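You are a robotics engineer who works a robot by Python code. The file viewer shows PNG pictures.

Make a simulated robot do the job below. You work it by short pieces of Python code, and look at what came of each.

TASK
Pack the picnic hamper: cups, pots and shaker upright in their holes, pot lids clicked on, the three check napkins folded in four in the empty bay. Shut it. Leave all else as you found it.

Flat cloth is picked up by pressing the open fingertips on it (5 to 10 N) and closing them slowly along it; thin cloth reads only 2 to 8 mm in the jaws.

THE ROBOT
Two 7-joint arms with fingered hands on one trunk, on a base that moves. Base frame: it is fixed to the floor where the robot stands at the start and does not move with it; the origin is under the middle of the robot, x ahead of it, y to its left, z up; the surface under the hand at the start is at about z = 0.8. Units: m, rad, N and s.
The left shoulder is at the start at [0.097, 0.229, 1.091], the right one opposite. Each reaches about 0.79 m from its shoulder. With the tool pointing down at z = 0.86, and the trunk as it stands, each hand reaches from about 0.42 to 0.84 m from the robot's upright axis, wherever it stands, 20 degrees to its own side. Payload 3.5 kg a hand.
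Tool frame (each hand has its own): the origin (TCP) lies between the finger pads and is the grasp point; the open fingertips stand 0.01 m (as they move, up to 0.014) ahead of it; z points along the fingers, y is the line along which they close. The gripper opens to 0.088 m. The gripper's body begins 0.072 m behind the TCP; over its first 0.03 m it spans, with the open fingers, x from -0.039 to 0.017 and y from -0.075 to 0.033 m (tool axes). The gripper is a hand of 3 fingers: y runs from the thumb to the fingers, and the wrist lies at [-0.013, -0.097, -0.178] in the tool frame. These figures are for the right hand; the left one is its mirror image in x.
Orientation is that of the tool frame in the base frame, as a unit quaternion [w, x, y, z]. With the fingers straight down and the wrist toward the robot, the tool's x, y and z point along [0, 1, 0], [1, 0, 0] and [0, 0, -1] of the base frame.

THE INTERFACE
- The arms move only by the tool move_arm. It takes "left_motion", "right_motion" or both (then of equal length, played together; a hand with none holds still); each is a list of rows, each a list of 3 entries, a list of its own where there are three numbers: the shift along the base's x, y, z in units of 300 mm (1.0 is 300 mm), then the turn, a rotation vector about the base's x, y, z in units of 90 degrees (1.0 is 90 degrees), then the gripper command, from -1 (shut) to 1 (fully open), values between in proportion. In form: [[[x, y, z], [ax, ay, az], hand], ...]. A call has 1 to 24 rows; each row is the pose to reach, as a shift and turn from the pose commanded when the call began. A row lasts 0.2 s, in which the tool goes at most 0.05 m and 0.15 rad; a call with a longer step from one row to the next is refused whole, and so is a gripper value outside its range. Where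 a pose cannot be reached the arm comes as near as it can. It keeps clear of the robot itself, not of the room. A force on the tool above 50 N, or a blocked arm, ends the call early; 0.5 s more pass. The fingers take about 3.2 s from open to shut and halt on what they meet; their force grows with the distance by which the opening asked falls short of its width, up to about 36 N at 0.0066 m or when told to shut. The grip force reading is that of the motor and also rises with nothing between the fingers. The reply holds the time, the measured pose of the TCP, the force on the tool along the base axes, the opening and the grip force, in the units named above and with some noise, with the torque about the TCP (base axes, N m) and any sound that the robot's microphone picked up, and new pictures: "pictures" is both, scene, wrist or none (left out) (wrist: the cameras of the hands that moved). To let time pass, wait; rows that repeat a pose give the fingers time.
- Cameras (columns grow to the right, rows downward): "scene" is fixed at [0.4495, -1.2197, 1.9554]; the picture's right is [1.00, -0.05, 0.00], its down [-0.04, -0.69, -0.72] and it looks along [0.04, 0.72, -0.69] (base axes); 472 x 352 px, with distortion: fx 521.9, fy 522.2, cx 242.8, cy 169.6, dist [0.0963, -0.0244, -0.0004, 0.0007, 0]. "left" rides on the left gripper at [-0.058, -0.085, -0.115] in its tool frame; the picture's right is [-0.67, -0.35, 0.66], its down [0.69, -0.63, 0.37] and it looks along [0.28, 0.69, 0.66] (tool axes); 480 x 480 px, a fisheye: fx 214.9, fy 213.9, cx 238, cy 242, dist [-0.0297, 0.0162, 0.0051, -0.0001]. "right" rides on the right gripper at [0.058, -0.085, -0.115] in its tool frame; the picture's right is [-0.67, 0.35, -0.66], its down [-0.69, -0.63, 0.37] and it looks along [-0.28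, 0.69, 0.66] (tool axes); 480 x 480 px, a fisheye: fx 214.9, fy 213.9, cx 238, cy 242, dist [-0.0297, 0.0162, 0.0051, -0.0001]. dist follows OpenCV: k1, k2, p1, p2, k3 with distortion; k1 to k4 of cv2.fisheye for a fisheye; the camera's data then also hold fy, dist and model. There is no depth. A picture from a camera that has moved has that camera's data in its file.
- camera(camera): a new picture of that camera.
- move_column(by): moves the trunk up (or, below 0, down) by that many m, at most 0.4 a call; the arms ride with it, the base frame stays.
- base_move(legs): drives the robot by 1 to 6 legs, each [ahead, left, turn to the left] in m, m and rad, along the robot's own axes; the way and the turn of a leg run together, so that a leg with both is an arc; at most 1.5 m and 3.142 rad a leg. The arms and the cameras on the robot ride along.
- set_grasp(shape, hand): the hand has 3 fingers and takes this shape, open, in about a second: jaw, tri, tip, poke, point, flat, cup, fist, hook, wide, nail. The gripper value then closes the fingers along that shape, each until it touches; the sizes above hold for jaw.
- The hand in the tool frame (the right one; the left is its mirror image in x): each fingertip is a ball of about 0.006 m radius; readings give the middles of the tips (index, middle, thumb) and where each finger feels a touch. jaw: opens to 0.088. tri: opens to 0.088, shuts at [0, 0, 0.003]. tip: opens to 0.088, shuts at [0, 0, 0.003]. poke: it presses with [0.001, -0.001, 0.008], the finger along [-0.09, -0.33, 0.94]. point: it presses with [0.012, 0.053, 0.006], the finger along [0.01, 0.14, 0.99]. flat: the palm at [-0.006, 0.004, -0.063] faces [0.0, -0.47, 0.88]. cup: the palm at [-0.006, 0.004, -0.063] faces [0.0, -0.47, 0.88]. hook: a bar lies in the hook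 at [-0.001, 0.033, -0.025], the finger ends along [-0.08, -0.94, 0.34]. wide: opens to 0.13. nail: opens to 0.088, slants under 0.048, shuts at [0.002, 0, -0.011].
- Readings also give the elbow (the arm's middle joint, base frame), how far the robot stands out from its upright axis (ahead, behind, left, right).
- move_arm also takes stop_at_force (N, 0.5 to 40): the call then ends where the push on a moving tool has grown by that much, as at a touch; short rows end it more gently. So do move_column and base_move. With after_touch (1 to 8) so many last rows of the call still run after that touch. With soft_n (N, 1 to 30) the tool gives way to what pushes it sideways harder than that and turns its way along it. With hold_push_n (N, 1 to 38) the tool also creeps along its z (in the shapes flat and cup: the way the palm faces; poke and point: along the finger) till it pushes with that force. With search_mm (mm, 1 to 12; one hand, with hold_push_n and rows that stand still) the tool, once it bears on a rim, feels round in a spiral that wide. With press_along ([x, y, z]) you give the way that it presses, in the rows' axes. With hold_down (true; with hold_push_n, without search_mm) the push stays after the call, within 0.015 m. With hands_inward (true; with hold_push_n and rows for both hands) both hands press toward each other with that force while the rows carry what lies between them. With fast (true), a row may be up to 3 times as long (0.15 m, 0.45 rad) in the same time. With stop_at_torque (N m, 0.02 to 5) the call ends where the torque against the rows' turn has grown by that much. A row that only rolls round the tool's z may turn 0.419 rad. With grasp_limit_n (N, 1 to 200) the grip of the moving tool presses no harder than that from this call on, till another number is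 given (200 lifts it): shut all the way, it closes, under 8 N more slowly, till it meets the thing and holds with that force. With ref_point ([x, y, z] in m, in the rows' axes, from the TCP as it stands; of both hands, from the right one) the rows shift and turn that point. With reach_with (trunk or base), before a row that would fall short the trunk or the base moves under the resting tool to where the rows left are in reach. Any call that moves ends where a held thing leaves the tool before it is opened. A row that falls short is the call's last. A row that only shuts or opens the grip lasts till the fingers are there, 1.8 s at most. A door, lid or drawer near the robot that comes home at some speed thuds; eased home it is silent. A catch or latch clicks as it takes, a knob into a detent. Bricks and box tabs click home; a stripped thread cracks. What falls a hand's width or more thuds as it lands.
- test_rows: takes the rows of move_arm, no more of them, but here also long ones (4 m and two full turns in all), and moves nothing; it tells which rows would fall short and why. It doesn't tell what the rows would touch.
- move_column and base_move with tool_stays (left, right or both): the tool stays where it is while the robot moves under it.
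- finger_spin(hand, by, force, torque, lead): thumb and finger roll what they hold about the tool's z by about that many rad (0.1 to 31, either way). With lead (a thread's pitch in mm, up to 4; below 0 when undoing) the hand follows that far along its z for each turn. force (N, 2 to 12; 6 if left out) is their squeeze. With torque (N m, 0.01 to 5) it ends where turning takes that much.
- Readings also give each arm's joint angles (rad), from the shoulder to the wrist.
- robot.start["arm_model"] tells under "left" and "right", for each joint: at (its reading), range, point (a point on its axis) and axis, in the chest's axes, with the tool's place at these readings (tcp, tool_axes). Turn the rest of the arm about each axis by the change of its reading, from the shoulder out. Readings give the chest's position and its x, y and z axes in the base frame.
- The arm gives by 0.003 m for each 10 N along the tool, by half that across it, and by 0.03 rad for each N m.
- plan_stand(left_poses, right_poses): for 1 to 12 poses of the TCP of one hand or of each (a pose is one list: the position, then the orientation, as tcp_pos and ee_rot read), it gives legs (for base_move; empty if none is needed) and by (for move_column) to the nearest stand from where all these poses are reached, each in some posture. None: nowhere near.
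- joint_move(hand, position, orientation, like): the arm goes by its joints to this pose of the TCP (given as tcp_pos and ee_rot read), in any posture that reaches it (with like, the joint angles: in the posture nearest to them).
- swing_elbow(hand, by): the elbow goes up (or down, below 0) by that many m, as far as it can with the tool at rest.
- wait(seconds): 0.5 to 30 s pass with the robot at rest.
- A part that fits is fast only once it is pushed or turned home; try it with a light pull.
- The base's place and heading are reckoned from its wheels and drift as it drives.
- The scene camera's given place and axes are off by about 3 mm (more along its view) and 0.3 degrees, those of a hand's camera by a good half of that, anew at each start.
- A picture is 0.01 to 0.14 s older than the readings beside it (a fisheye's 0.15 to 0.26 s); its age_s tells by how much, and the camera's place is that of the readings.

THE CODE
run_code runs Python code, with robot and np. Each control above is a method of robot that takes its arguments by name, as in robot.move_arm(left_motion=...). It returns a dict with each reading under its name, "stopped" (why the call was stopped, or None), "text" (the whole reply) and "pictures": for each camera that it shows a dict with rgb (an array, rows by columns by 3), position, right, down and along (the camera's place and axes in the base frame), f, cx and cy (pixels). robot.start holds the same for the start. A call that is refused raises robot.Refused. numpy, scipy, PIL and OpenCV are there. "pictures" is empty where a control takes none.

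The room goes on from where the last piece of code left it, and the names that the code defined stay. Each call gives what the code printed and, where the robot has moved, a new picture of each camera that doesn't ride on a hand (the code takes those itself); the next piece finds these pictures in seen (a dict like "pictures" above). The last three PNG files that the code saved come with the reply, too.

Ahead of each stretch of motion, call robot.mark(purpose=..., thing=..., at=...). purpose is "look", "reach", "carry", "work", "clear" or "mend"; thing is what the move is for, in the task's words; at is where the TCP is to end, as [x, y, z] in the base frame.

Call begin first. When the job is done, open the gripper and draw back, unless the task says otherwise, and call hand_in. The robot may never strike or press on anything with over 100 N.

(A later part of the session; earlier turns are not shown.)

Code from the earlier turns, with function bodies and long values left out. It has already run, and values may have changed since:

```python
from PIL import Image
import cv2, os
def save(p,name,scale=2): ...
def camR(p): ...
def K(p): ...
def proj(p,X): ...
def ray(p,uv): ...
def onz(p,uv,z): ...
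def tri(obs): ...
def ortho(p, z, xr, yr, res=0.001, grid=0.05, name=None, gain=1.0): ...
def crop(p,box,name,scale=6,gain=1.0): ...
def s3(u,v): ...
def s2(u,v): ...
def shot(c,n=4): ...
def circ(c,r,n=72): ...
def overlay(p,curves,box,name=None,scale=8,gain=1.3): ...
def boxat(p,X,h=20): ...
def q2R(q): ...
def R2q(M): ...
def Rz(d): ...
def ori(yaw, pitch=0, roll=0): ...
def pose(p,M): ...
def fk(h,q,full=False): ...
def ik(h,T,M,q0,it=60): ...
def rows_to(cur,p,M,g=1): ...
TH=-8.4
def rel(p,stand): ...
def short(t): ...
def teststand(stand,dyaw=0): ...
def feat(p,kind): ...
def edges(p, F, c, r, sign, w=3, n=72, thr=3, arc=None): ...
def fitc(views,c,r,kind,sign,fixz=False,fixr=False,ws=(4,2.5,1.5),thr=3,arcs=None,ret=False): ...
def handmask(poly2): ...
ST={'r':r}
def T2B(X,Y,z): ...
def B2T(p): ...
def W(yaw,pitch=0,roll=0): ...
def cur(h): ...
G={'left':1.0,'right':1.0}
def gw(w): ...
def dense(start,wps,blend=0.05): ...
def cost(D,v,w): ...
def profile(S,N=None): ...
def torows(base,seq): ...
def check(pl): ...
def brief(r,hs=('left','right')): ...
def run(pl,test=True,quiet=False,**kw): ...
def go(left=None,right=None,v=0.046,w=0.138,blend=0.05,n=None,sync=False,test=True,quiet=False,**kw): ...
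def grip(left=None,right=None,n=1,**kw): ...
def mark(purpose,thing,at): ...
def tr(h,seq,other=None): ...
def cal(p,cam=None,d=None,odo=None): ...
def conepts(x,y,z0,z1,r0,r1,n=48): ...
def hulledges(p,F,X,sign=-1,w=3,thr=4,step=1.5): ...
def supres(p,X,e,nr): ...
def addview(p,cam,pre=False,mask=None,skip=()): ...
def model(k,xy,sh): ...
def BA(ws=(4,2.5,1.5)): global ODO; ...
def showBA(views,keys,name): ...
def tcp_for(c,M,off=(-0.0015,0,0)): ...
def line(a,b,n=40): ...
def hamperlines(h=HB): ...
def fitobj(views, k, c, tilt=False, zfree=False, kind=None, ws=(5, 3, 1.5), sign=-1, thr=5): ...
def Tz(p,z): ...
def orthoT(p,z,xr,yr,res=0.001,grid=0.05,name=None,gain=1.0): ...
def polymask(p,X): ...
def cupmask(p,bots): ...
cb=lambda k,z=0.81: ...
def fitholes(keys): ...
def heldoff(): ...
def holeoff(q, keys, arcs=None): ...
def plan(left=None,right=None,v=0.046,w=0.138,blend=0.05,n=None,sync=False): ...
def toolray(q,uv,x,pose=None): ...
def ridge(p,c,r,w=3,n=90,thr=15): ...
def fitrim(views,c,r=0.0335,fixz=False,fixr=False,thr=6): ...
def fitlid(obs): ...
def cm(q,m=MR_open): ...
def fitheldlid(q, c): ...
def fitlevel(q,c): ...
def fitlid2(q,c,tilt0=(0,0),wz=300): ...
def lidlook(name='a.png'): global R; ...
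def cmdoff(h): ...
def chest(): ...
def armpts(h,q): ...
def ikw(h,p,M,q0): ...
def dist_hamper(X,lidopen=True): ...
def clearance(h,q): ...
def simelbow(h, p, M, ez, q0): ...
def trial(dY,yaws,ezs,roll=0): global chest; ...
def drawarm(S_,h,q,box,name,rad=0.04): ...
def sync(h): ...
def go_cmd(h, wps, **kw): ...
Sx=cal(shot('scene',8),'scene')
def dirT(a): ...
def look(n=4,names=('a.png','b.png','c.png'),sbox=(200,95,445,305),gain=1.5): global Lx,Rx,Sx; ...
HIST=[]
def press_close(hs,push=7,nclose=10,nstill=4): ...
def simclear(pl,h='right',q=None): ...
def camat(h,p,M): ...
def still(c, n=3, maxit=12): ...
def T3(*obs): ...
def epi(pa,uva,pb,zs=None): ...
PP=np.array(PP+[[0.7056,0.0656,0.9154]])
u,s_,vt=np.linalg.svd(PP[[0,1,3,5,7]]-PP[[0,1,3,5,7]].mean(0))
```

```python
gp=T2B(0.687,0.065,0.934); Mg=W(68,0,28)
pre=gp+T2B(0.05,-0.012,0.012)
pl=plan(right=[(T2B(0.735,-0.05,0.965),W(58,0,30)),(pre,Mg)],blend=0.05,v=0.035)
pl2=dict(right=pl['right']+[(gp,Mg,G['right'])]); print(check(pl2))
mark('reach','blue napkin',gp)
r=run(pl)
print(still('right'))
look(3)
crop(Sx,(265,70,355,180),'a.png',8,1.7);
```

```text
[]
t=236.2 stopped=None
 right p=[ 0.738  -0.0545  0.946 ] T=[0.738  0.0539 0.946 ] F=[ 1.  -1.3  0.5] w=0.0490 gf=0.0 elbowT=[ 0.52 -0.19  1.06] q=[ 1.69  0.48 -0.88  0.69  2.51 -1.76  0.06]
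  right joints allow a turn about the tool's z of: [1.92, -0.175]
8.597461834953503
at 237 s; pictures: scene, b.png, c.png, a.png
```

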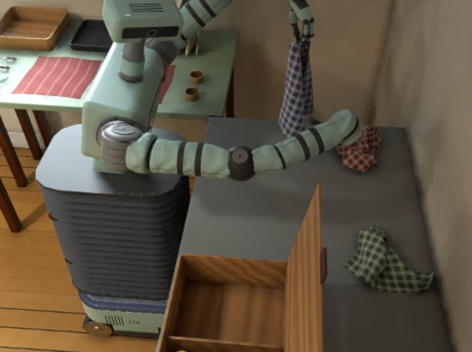

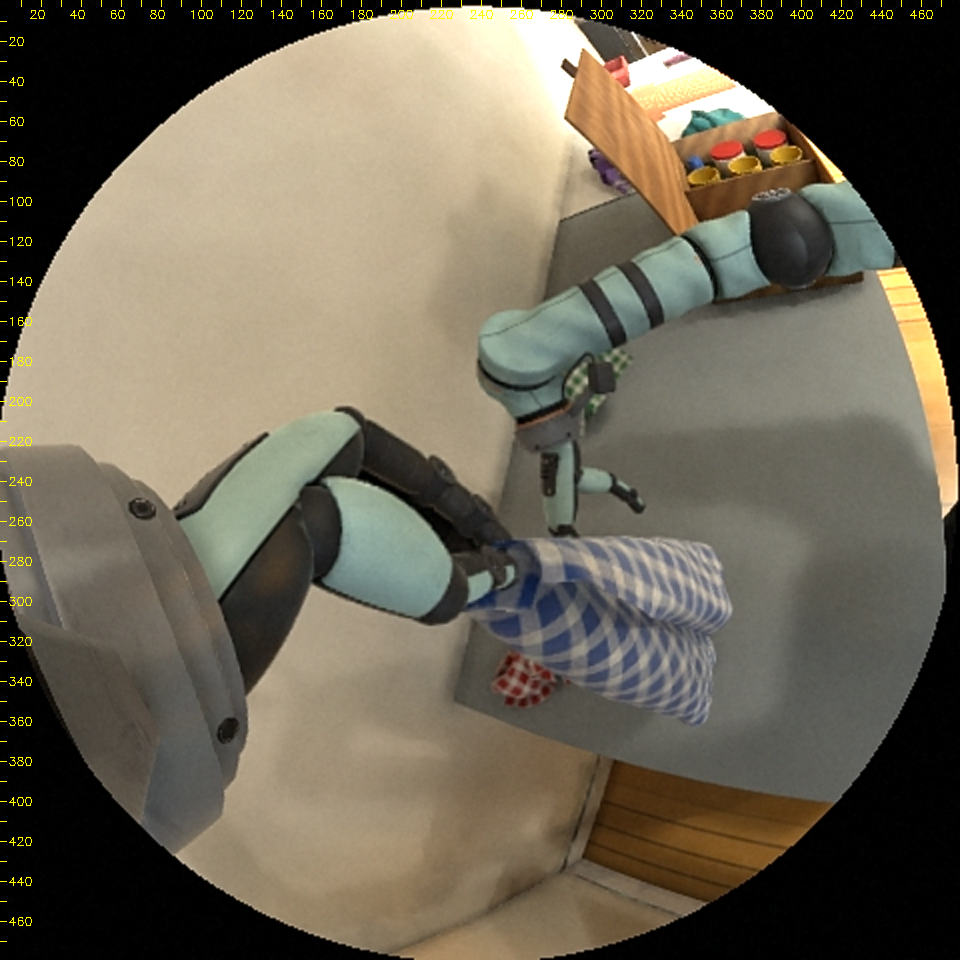

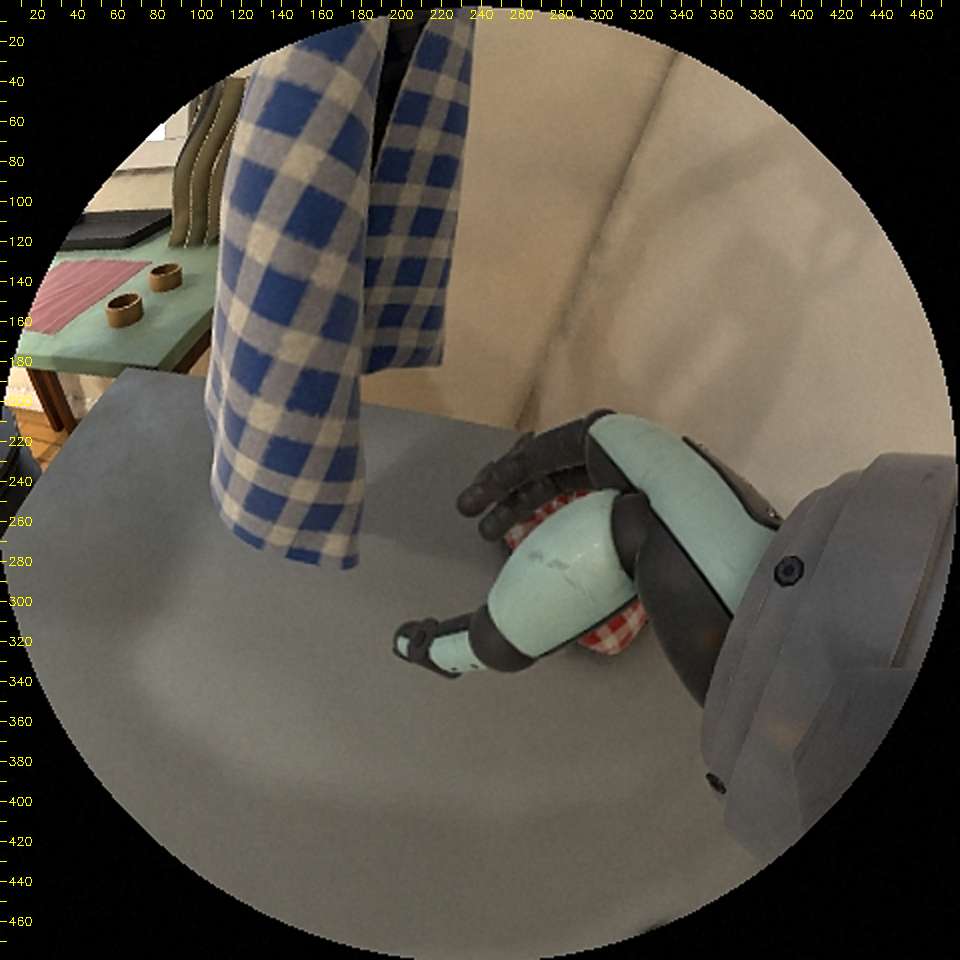

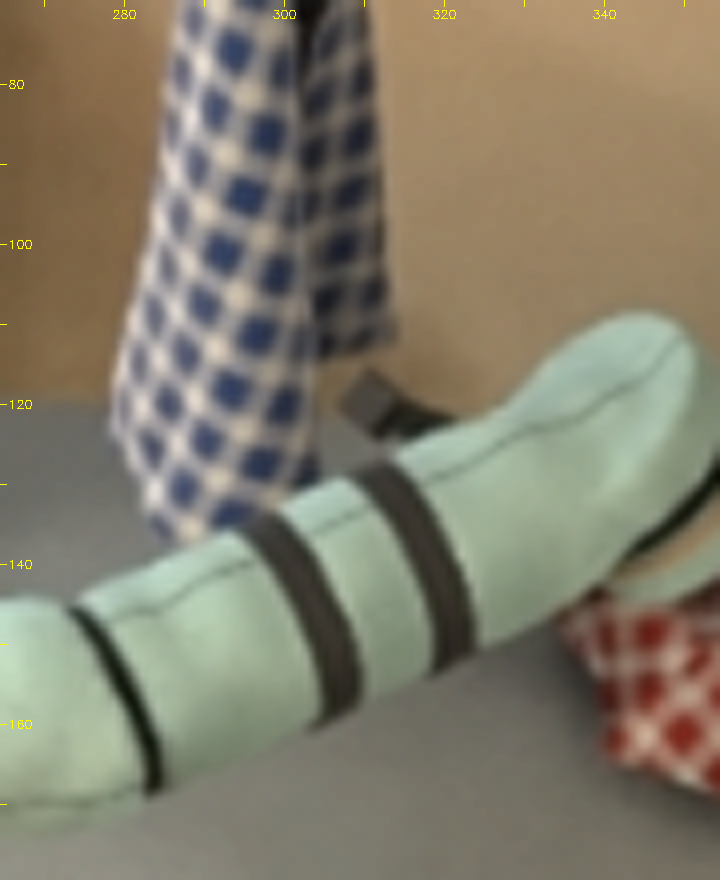

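```python
S_prev,_,R_prev,_=HIST[-2]
c1,e=T3((S_prev,(306.3,143.5)),(R_prev,(179.5,204)),(Rx,(178.5,283.5))); print(c1,e)
gp=T2B(*(c1+[-0.0185,-0.001,0.0185]))
r=go(right=[(gp,Mg)],v=0.02)
Ra=cal(shot('right',1),'right')
r=grip(right=-1)
look(2)
Image.fromarray(np.hstack([crop(q,(130,180,310,360),None,4,1.6) for q in (Ra,Rx)])).save('c.png')
```

```text
[0.704  0.0634 0.9177] [0.0016, 0.0006, 0.0022]
t=238.8 stopped=None
 right p=[ 0.6866 -0.0389  0.9368] T=[0.6849 0.0618 0.9368] F=[ 0.5 -0.3  0.3] w=0.0490 gf=0.1 elbowT=[ 0.51 -0.24  1.03] q=[ 1.56  0.64 -0.88  1.16  2.42 -1.59  0.23]
  right joints allow a turn about the tool's z of: [2.269, -0.698]
t=242.0 stopped=None
 right p=[ 0.686  -0.0387  0.9362] T=[0.6843 0.0619 0.9362] F=[ 0.5 -0.7  0.4] w=0.0000 gf=8.2 elbowT=[ 0.51 -0.24  1.03] q=[ 1.55  0.64 -0.88  1.17  2.42 -1.58  0.23]
  left_mean force: [0.66, 0.21, 0.12]
  right_mean force: [0.5, -0.74, 0.41]
  right joints allow a turn about the tool's z of: [2.269, -0.698]
at 245 s; pictures: scene, a.png, b.png, c.png
```

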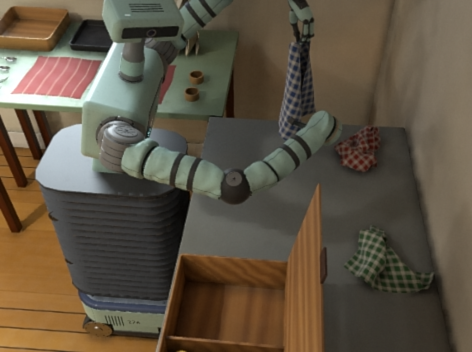

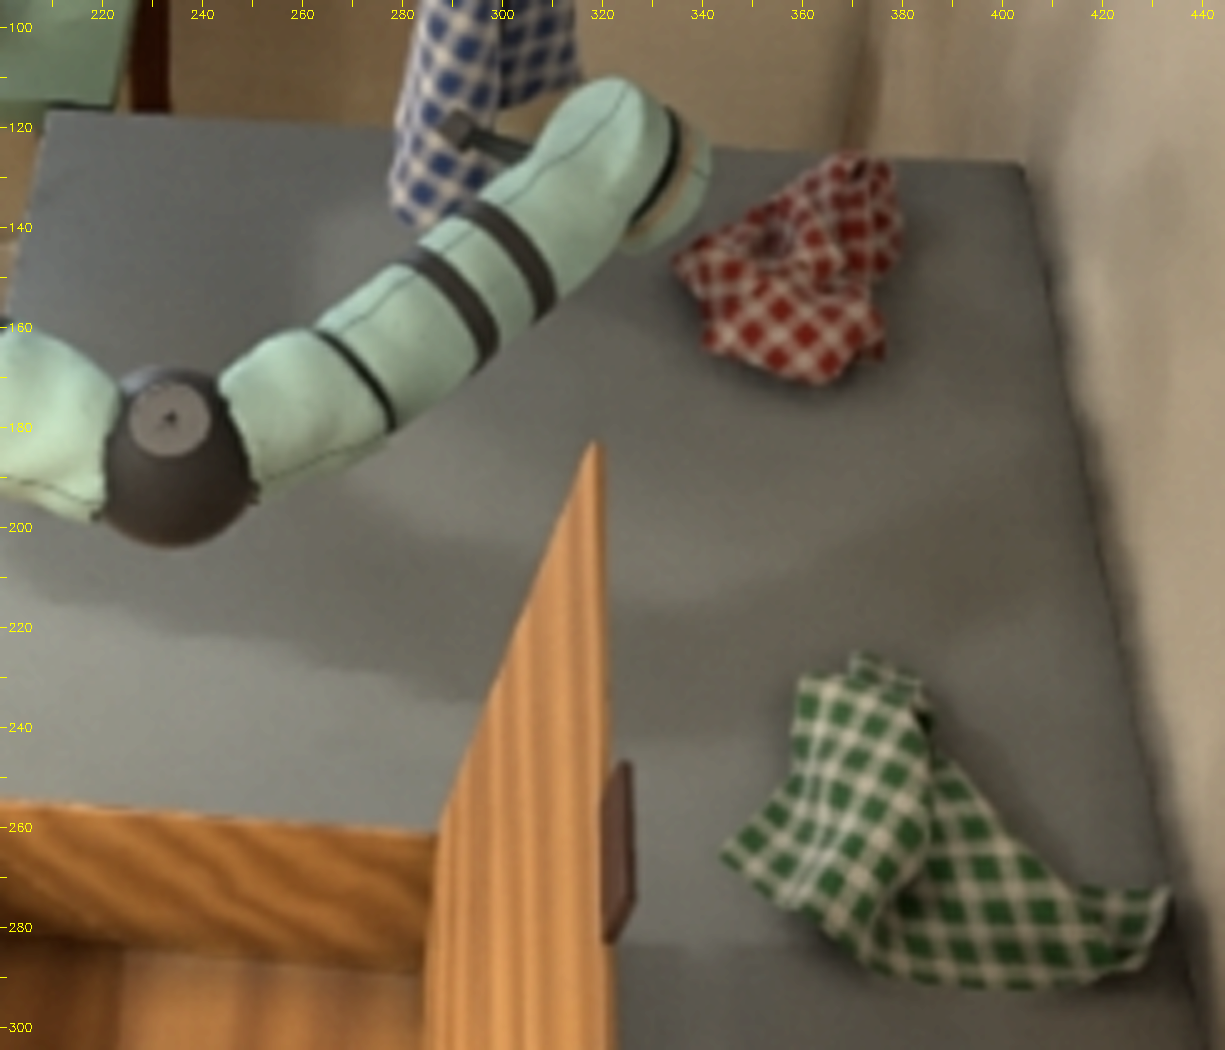

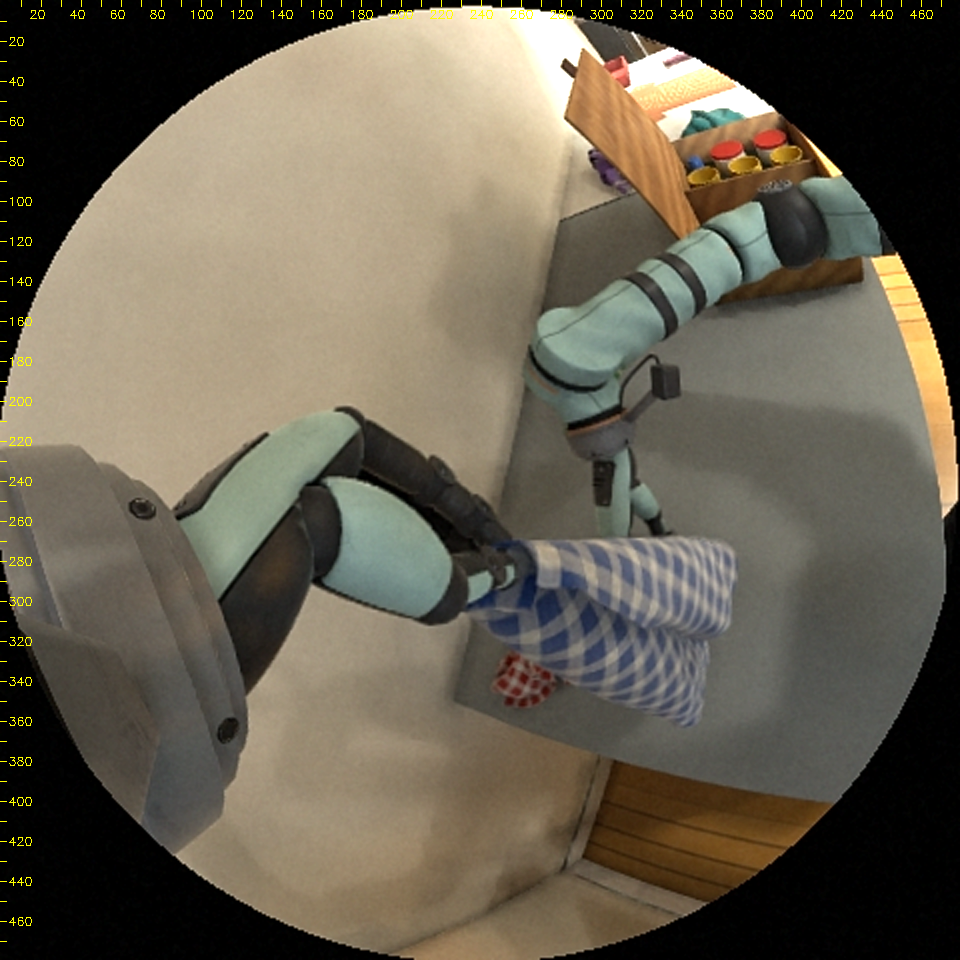

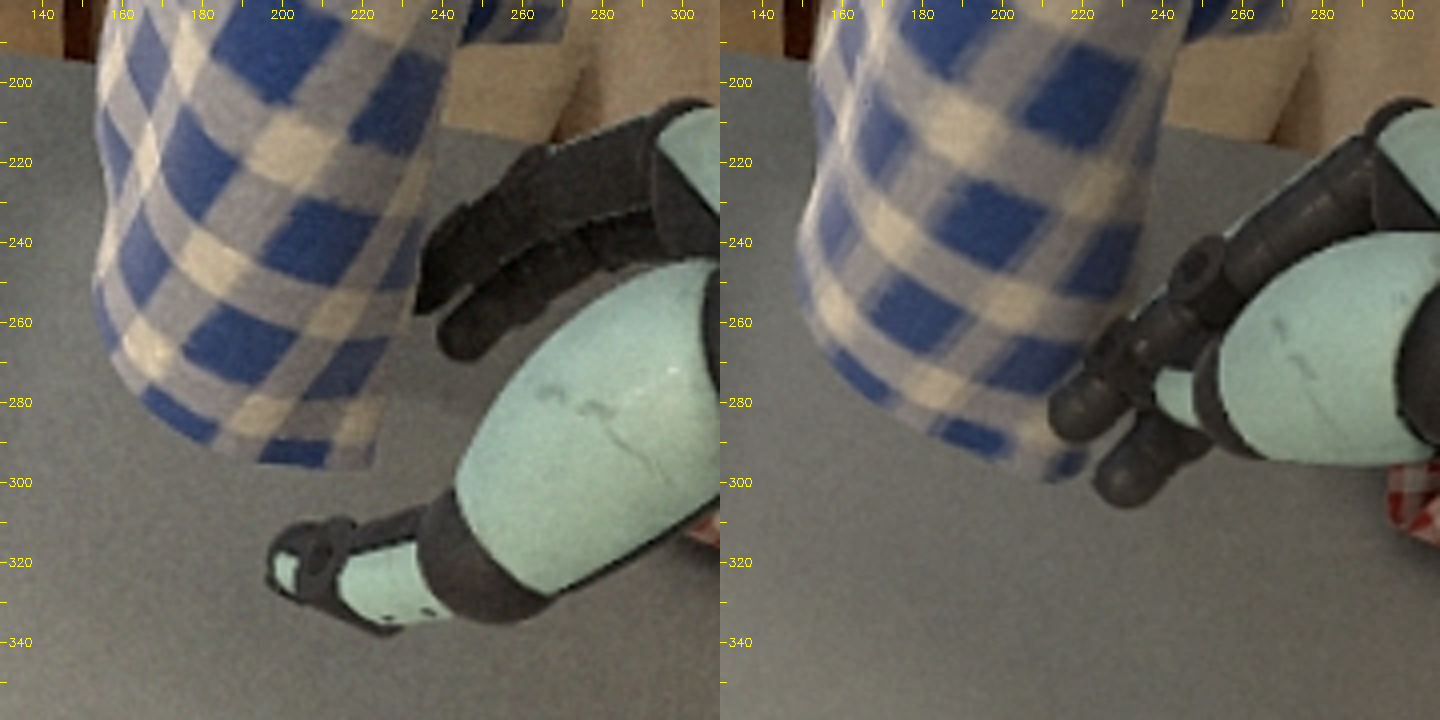

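```python
print(ST['r']['right_fingertips'],ST['r']['left_fingertips'])
print(still('right'))
Rh=HIST[-2][2]
look(2)
Image.fromarray(np.hstack([crop(Rh,(90,130,270,310),None,4,1.6),crop(Rx,(130,140,310,320),None,4,1.6)])).save('c.png')
p,M=cur('right')
c1w=T2B(*c1); print('corner in tool',M.T@(c1w-p),proj(Ra,c1w),proj(Rx,c1w))
for X in PP: print(X,(M.T@(T2B(*X)-p)).round(3),proj(Rh,T2B(*X)).round(),proj(Ra,T2B(*X)).round())
```

```text
[[0.0062, 0.0023, 0.0042], [-0.0088, 0.0, 0.004], [-0.0002, -0.0045, 0.0033]] [[-0.0045, 0.0077, 0.0031], [0.0076, 0.0049, 0.0021], [-0.0006, -0.0039, 0.0015]]
38.680444474313326
corner in tool [-0.02438508  0.0087107   0.00788828] [[246.12245556 295.8086464 ]] [[246.12374945 295.69186439]]
[0.6887 0.0642 0.9473] [ 0.002  0.004 -0.011] [[162. 261.]] [[237. 273.]]
[0.6683 0.0686 0.9481] [ 0.021  0.    -0.002] [[137. 251.]] [[208. 263.]]
[0.6496 0.0728 0.9562] [ 0.041 -0.003 -0.   ] [[115. 235.]] [[183. 247.]]
[0.6754 0.0531 0.9857] [ 0.028 -0.011 -0.041] [[136. 233.]] [[231. 248.]]
[0.6565 0.0642 0.9845] [ 0.046 -0.008 -0.03 ] [[113. 217.]] [[196. 228.]]
[0.6838 0.0744 0.9968] [ 0.033  0.011 -0.051] [[159. 197.]] [[251. 208.]]
[0.6629 0.0704 1.0043] [ 0.053 -0.    -0.049] [[123. 186.]] [[216. 194.]]
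[0.7056 0.0656 0.9154] [-0.026  0.011  0.01 ] [[183. 284.]] [[247. 295.]]
at 256 s; pictures: a.png, b.png, c.png
```

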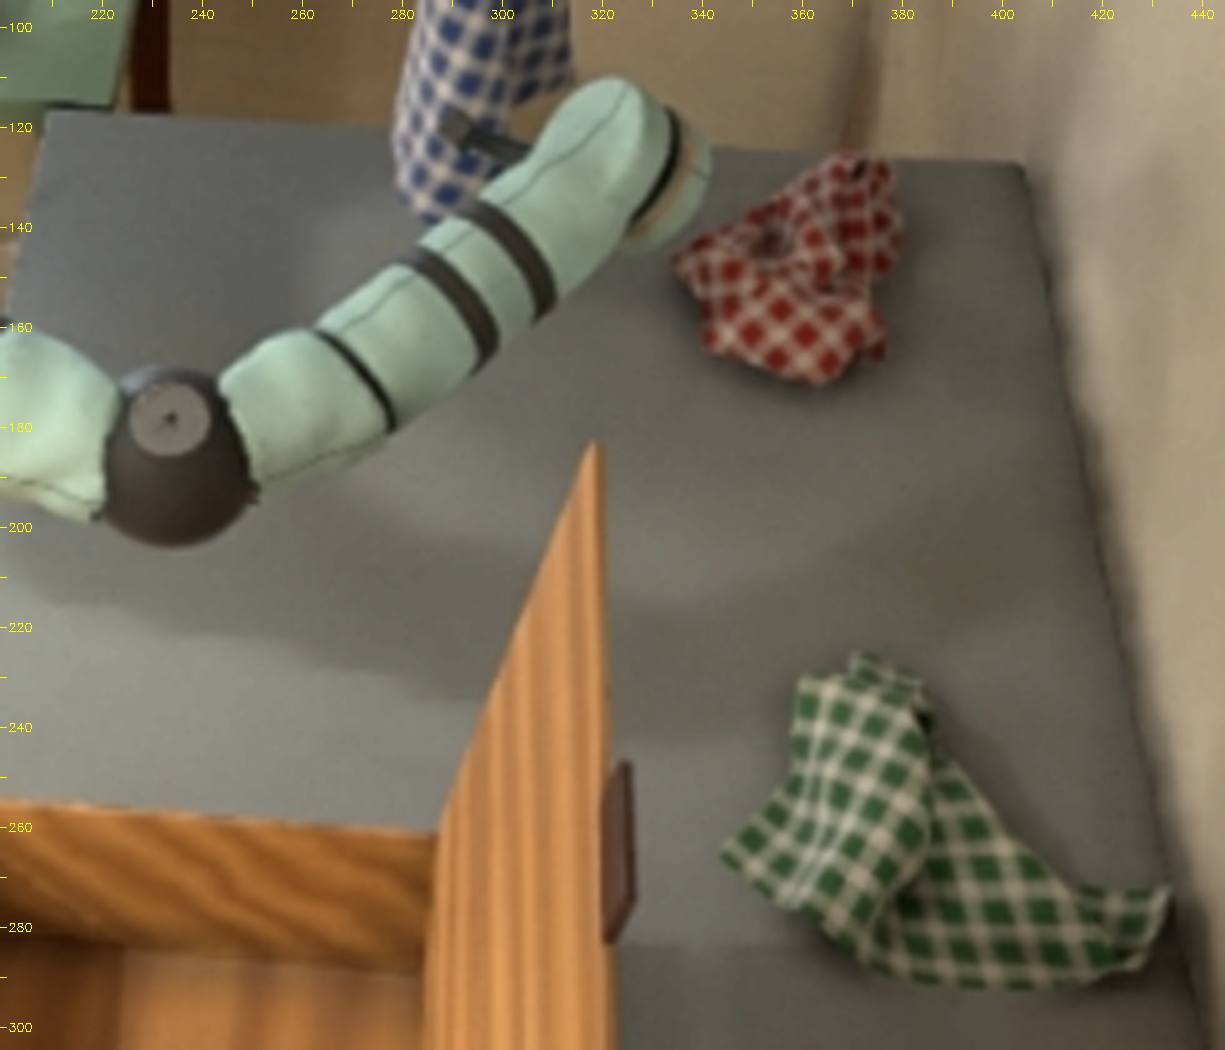

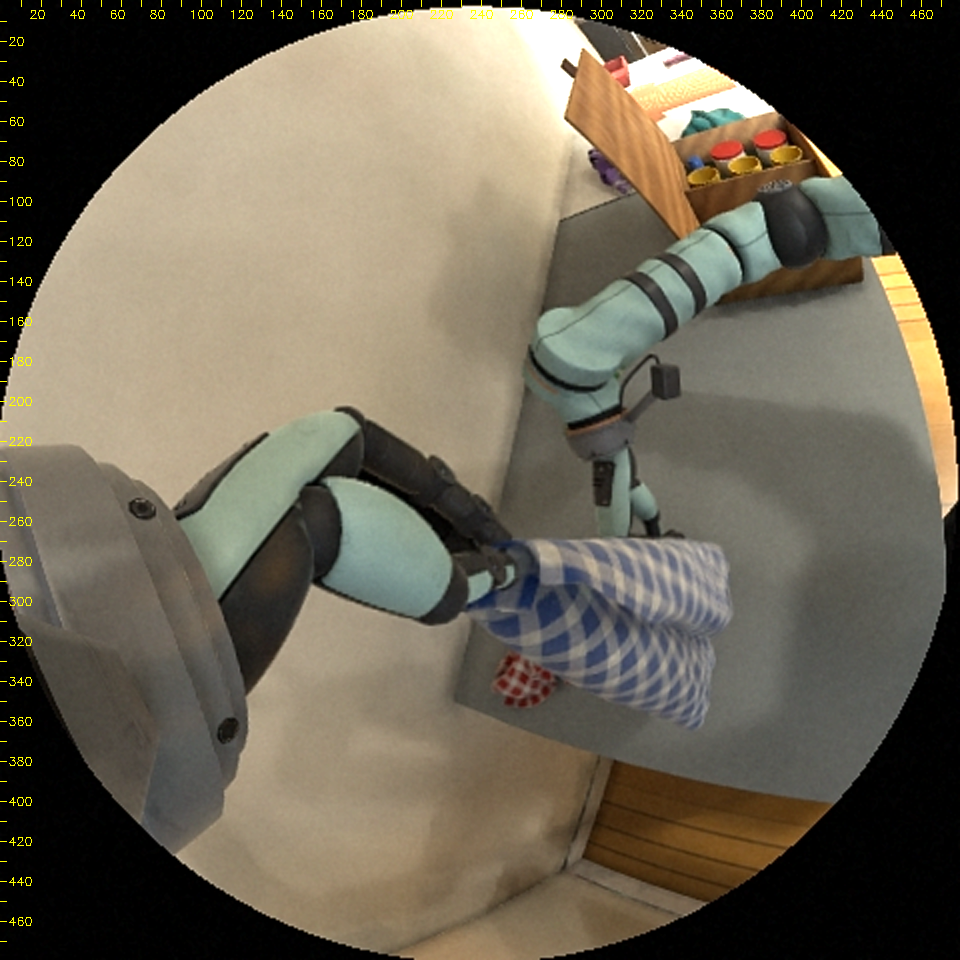

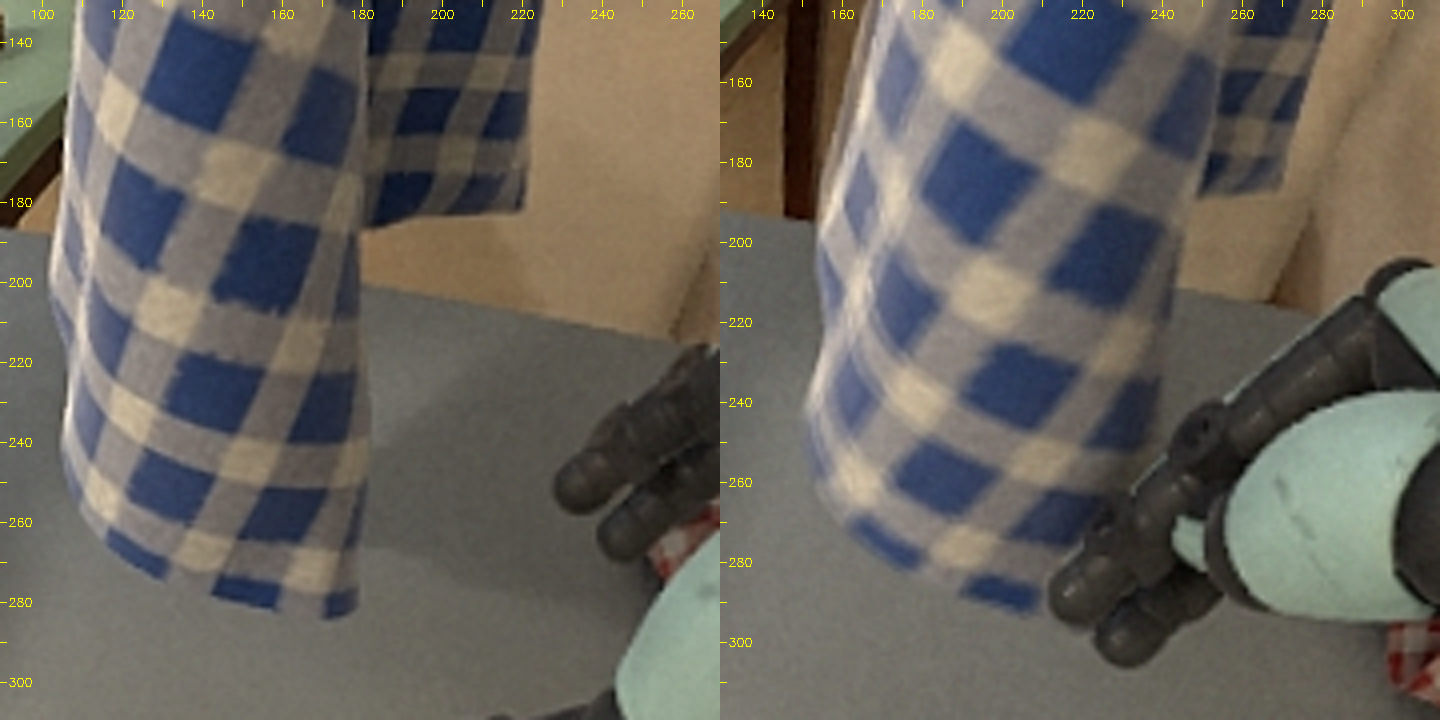

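```python
pL,ML=cur('left'); pR,MR=cur('right')
pre=T2B(0.675,0.025,0.925); Mg=W(70,0,58)
pl=plan(left=[(pL+[0,0,0.001],ML),(T2B(0.62,0.14,1.215),W(-78)),(T2B(0.615,0.14,1.19),W(-80))],right=[(pR+T2B(0.045,-0.025,0.0),W(68,0,35),gw(0.02)),(pre+T2B(0.015,0,0),Mg,gw(0.055)),(pre,Mg,gw(0.07))],blend=0.01,v=0.014,w=0.06,sync=True)
print(len(pl['left']),check(pl),simclear(pl))
mark('mend','blue napkin',pre)
r=run(pl)
print(still('right'))
look(3,sbox=(200,30,445,260))
```

```text
17 [] ((0.124, 'upper'), array([ 1.46,  0.46, -0.62,  0.69,  2.81, -2.15,  0.43]))
t=265.1 stopped=None
 left p=[0.6289 0.0482 1.1899] T=[0.6151 0.1396 1.1899] F=[ 1.5 -0.5  0.7] w=0.0024 gf=35.6 elbowT=[0.46 0.43 1.21] q=[ 2.11  1.02 -1.    1.4   2.74 -1.83  0.26]
 right p=[ 0.6716 -0.074   0.9253] T=[0.6752 0.0249 0.9253] F=[ 1.7 -2.8 -0.4] w=0.0717 gf=0.0 elbowT=[ 0.51 -0.19  0.98] q=[ 1.41  0.39 -0.38  0.72  2.66 -2.26  0.56]
  left joints allow a turn about the tool's z of: [0.175, -2.269]
  right joints allow a turn about the tool's z of: [1.745, -0.175]
6.608414482385122
at 266 s; pictures: scene, a.png, b.png, c.png
```

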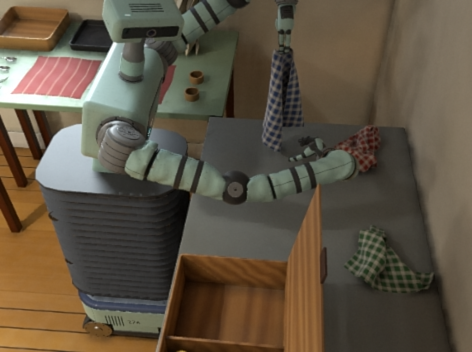

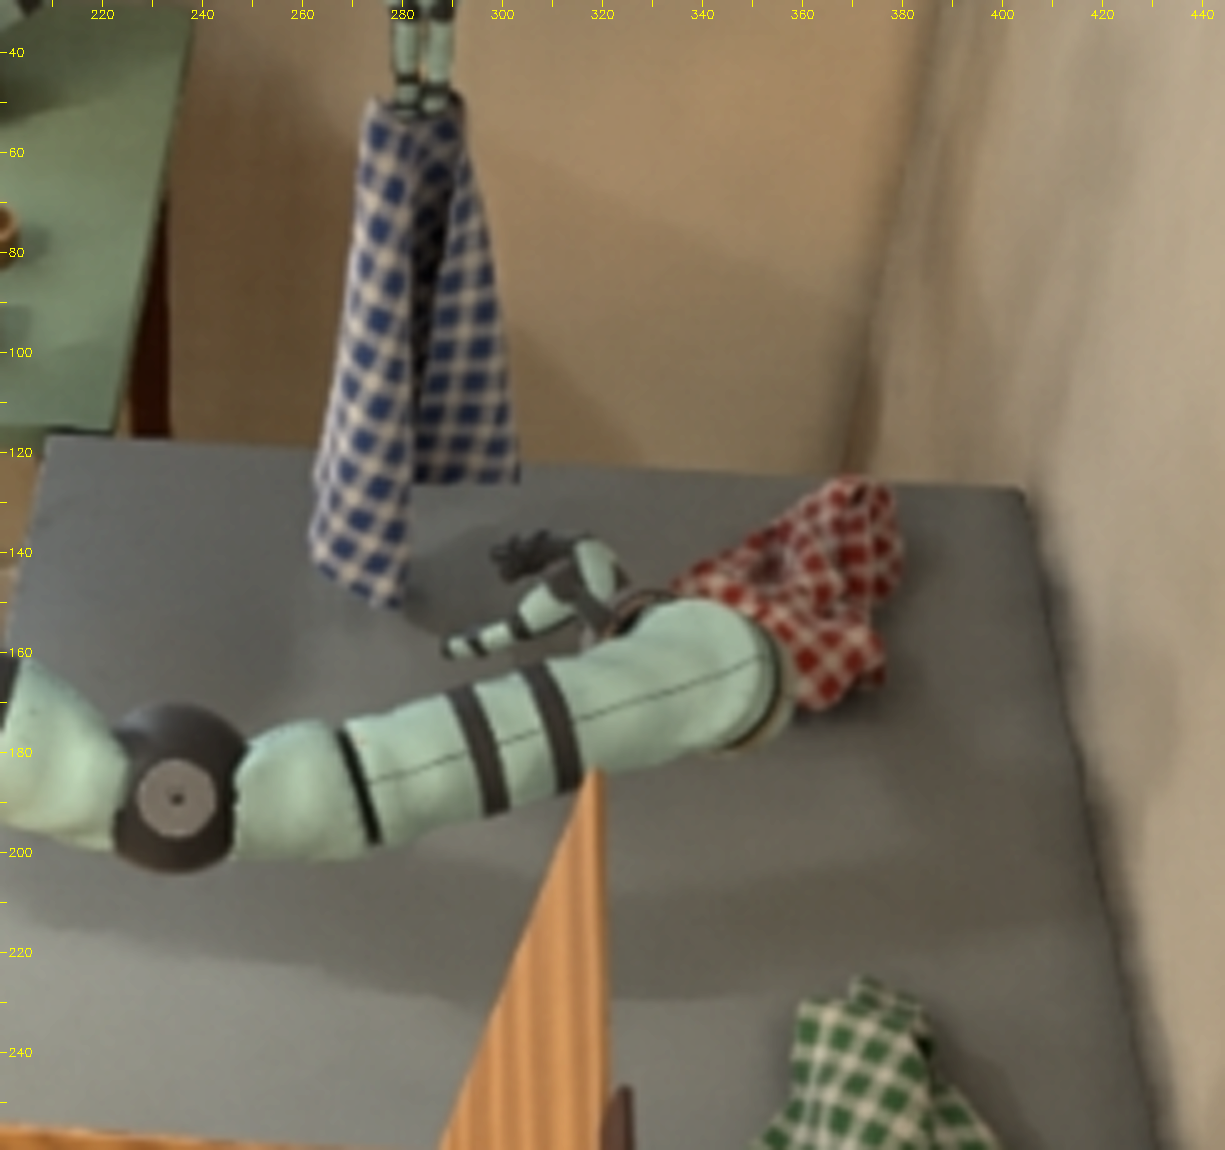

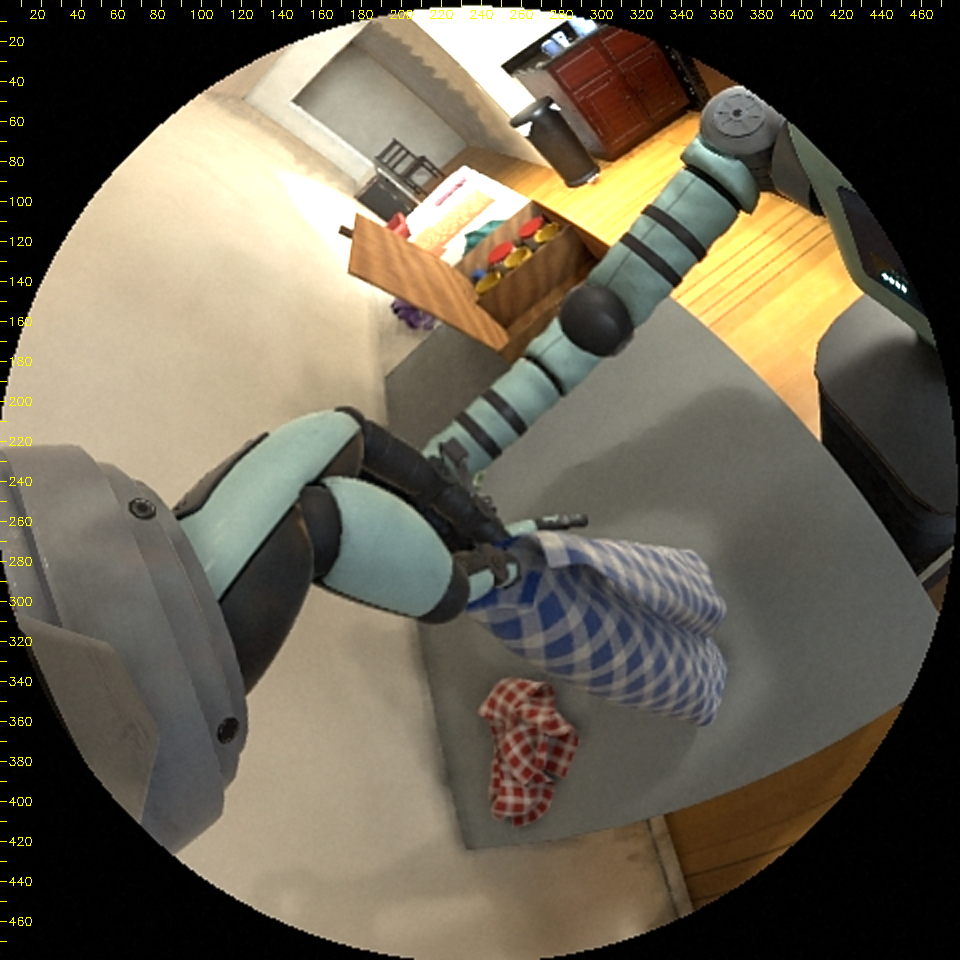

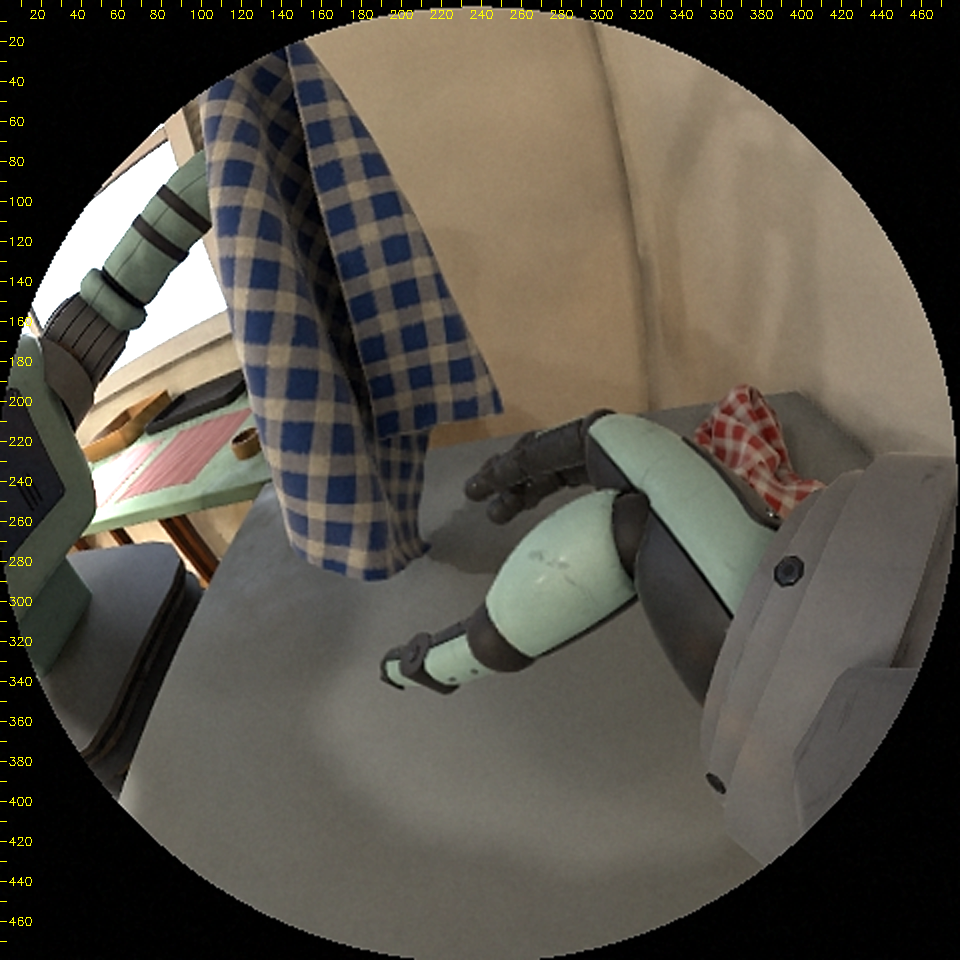

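```python
crop(Sx,(255,100,315,165),'a.png',14,1.7); crop(Rx,(120,180,260,305),'c.png',7,1.9);
```

```text
at 266 s; pictures: a.png, c.png
```

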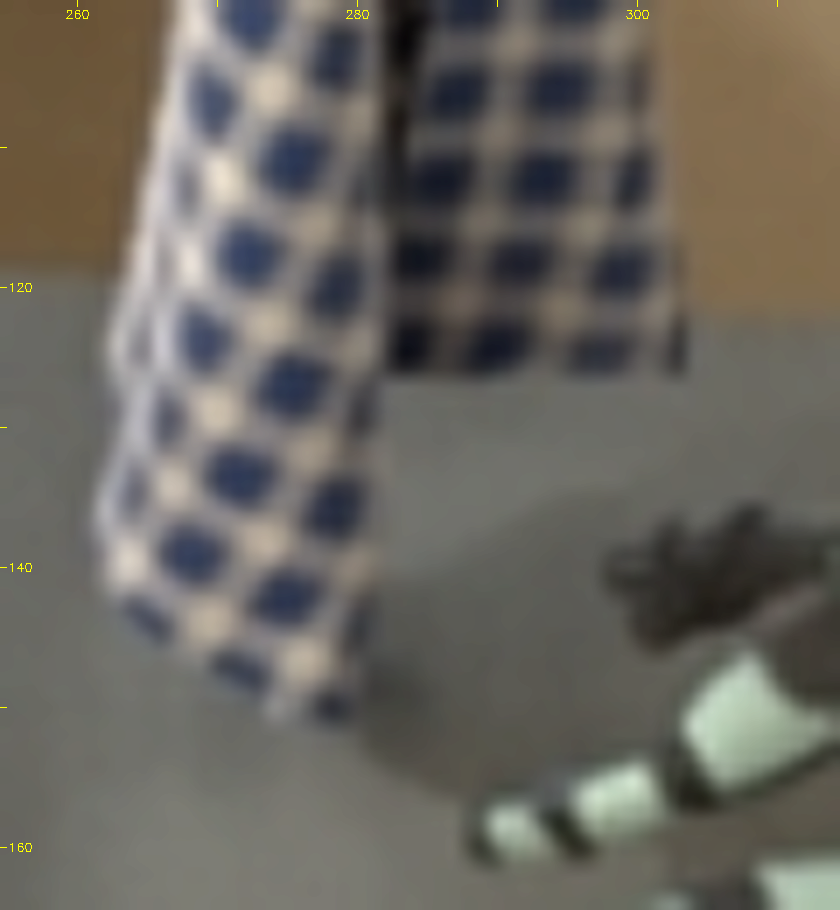

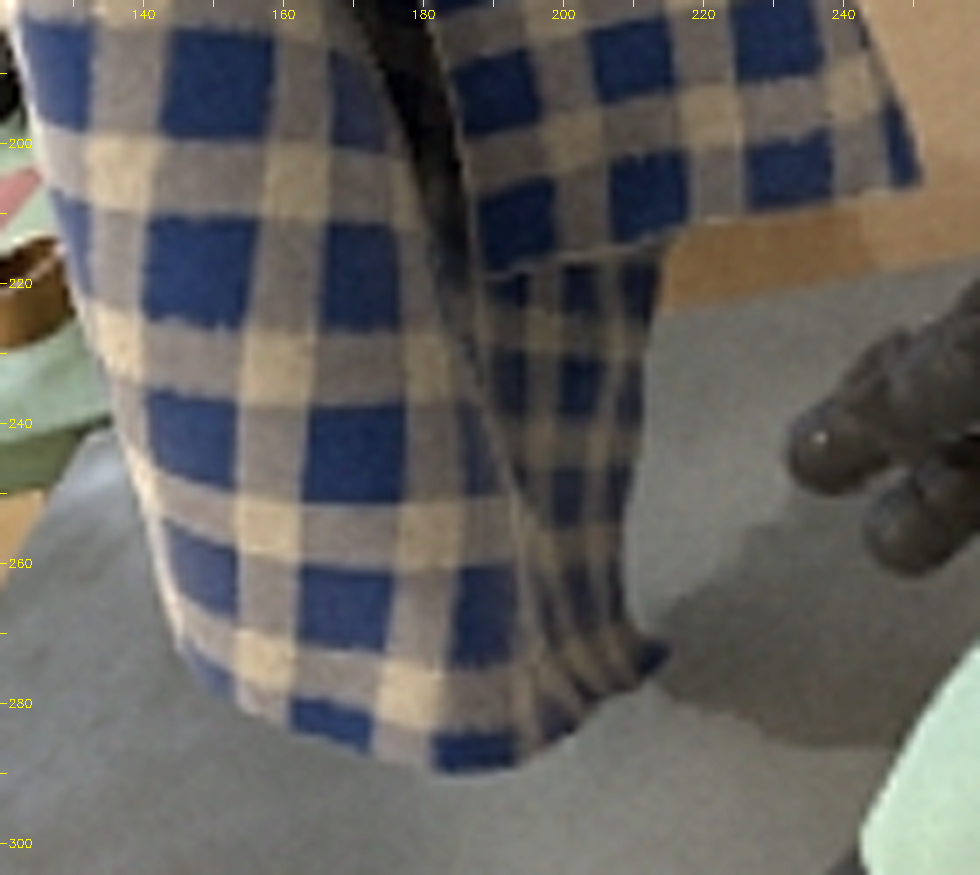

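```python
pL,ML=cur('left')
for nm,a,b in [('near bottom sq',(278,150),(187.5,286.5)),('near bottom 2',(271.3,147.3),(166.5,282.5)),('near sq',(274.8,142.2),(168.5,266.5)),('near sq r',(280,144),(188.5,267)),('near up',(278.3,136),(170,244.5)),
 ('far c sq',(283.3,124),(193.3,212)),('far 2',(290,124.3),(212,207.5)),('far 3',(297.3,124.7),(232,204.5)),('far fold',(303.3,126),(251,206)),('far up1',(284.5,118),(190.5,192.5)),('far up2',(291.7,118.3),(209.5,188))]:
    X,e=T3((Sx,a),(Rx,b)); print(nm,X,e,np.linalg.norm(T2B(*X)-pL).round(3))
print(B2T(onz(Rx,(215,272),0.803)))
```

```text
near bottom sq [0.6215 0.061  0.8875] [0.0006, 0.0006] 0.313
near bottom 2 [0.6007 0.0619 0.8962] [0.0005, 0.0005] 0.304
near sq [0.6106 0.0659 0.9139] [0.0005, 0.0005] 0.286
near sq r [0.6267 0.0726 0.9028] [0.0011, 0.0011] 0.295
near up [0.6203 0.0717 0.9347] [0.0008, 0.0008] 0.264
far c sq [0.6331 0.1284 0.9348] [0.0003, 0.0003] 0.256
far 2 [0.6542 0.1309 0.9334] [0.0003, 0.0003] 0.26
far 3 [0.6765 0.1329 0.9313] [0.0001, 0.0001] 0.266
far fold [0.6958 0.142  0.9201] [0.0, 0.0] 0.282
far up1 [0.6361 0.132  0.9563] [0.0005, 0.0005] 0.235
far up2 [0.658  0.1318 0.9565] [0.0003, 0.0003] 0.237
[0.61524424 0.1647911  0.803     ]
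at 266 s; pictures: none, as the robot has not moved
```

```python
gp=T2B(0.611,0.069,0.906); Mg=W(80,0,66)
pl=plan(right=[(gp+T2B(0.04,-0.008,0.006),Mg),(gp,Mg)],blend=0.015,v=0.014,w=0.07)
print(check(pl))
r=run(pl)
Ra=cal(shot('right',2),'right'); Sa=cal(shot('scene',2),'scene')
crop(Ra,(130,180,310,360),'c.png',5,1.8); crop(Sa,(255,100,315,165),'a.png',12,1.7);
print(proj(Ra,T2B(0.6215,0.061,0.8875)),proj(Ra,T2B(0.6106,0.0659,0.9139)))
```

```text
[]
t=268.3 stopped=None
 right p=[ 0.614  -0.0214  0.9055] T=[0.6105 0.0685 0.9055] F=[ 4.4 -3.8  0.6] w=0.0717 gf=0.0 elbowT=[ 0.49 -0.16  0.93] q=[ 1.29  0.24 -0.3   0.88  2.74 -2.43  0.79]
  right joints allow a turn about the tool's z of: [1.571, -0.175]
[[248.35062913 306.38521842]] [[222.41222727 278.86171295]]
at 270 s; pictures: scene, c.png, a.png
```

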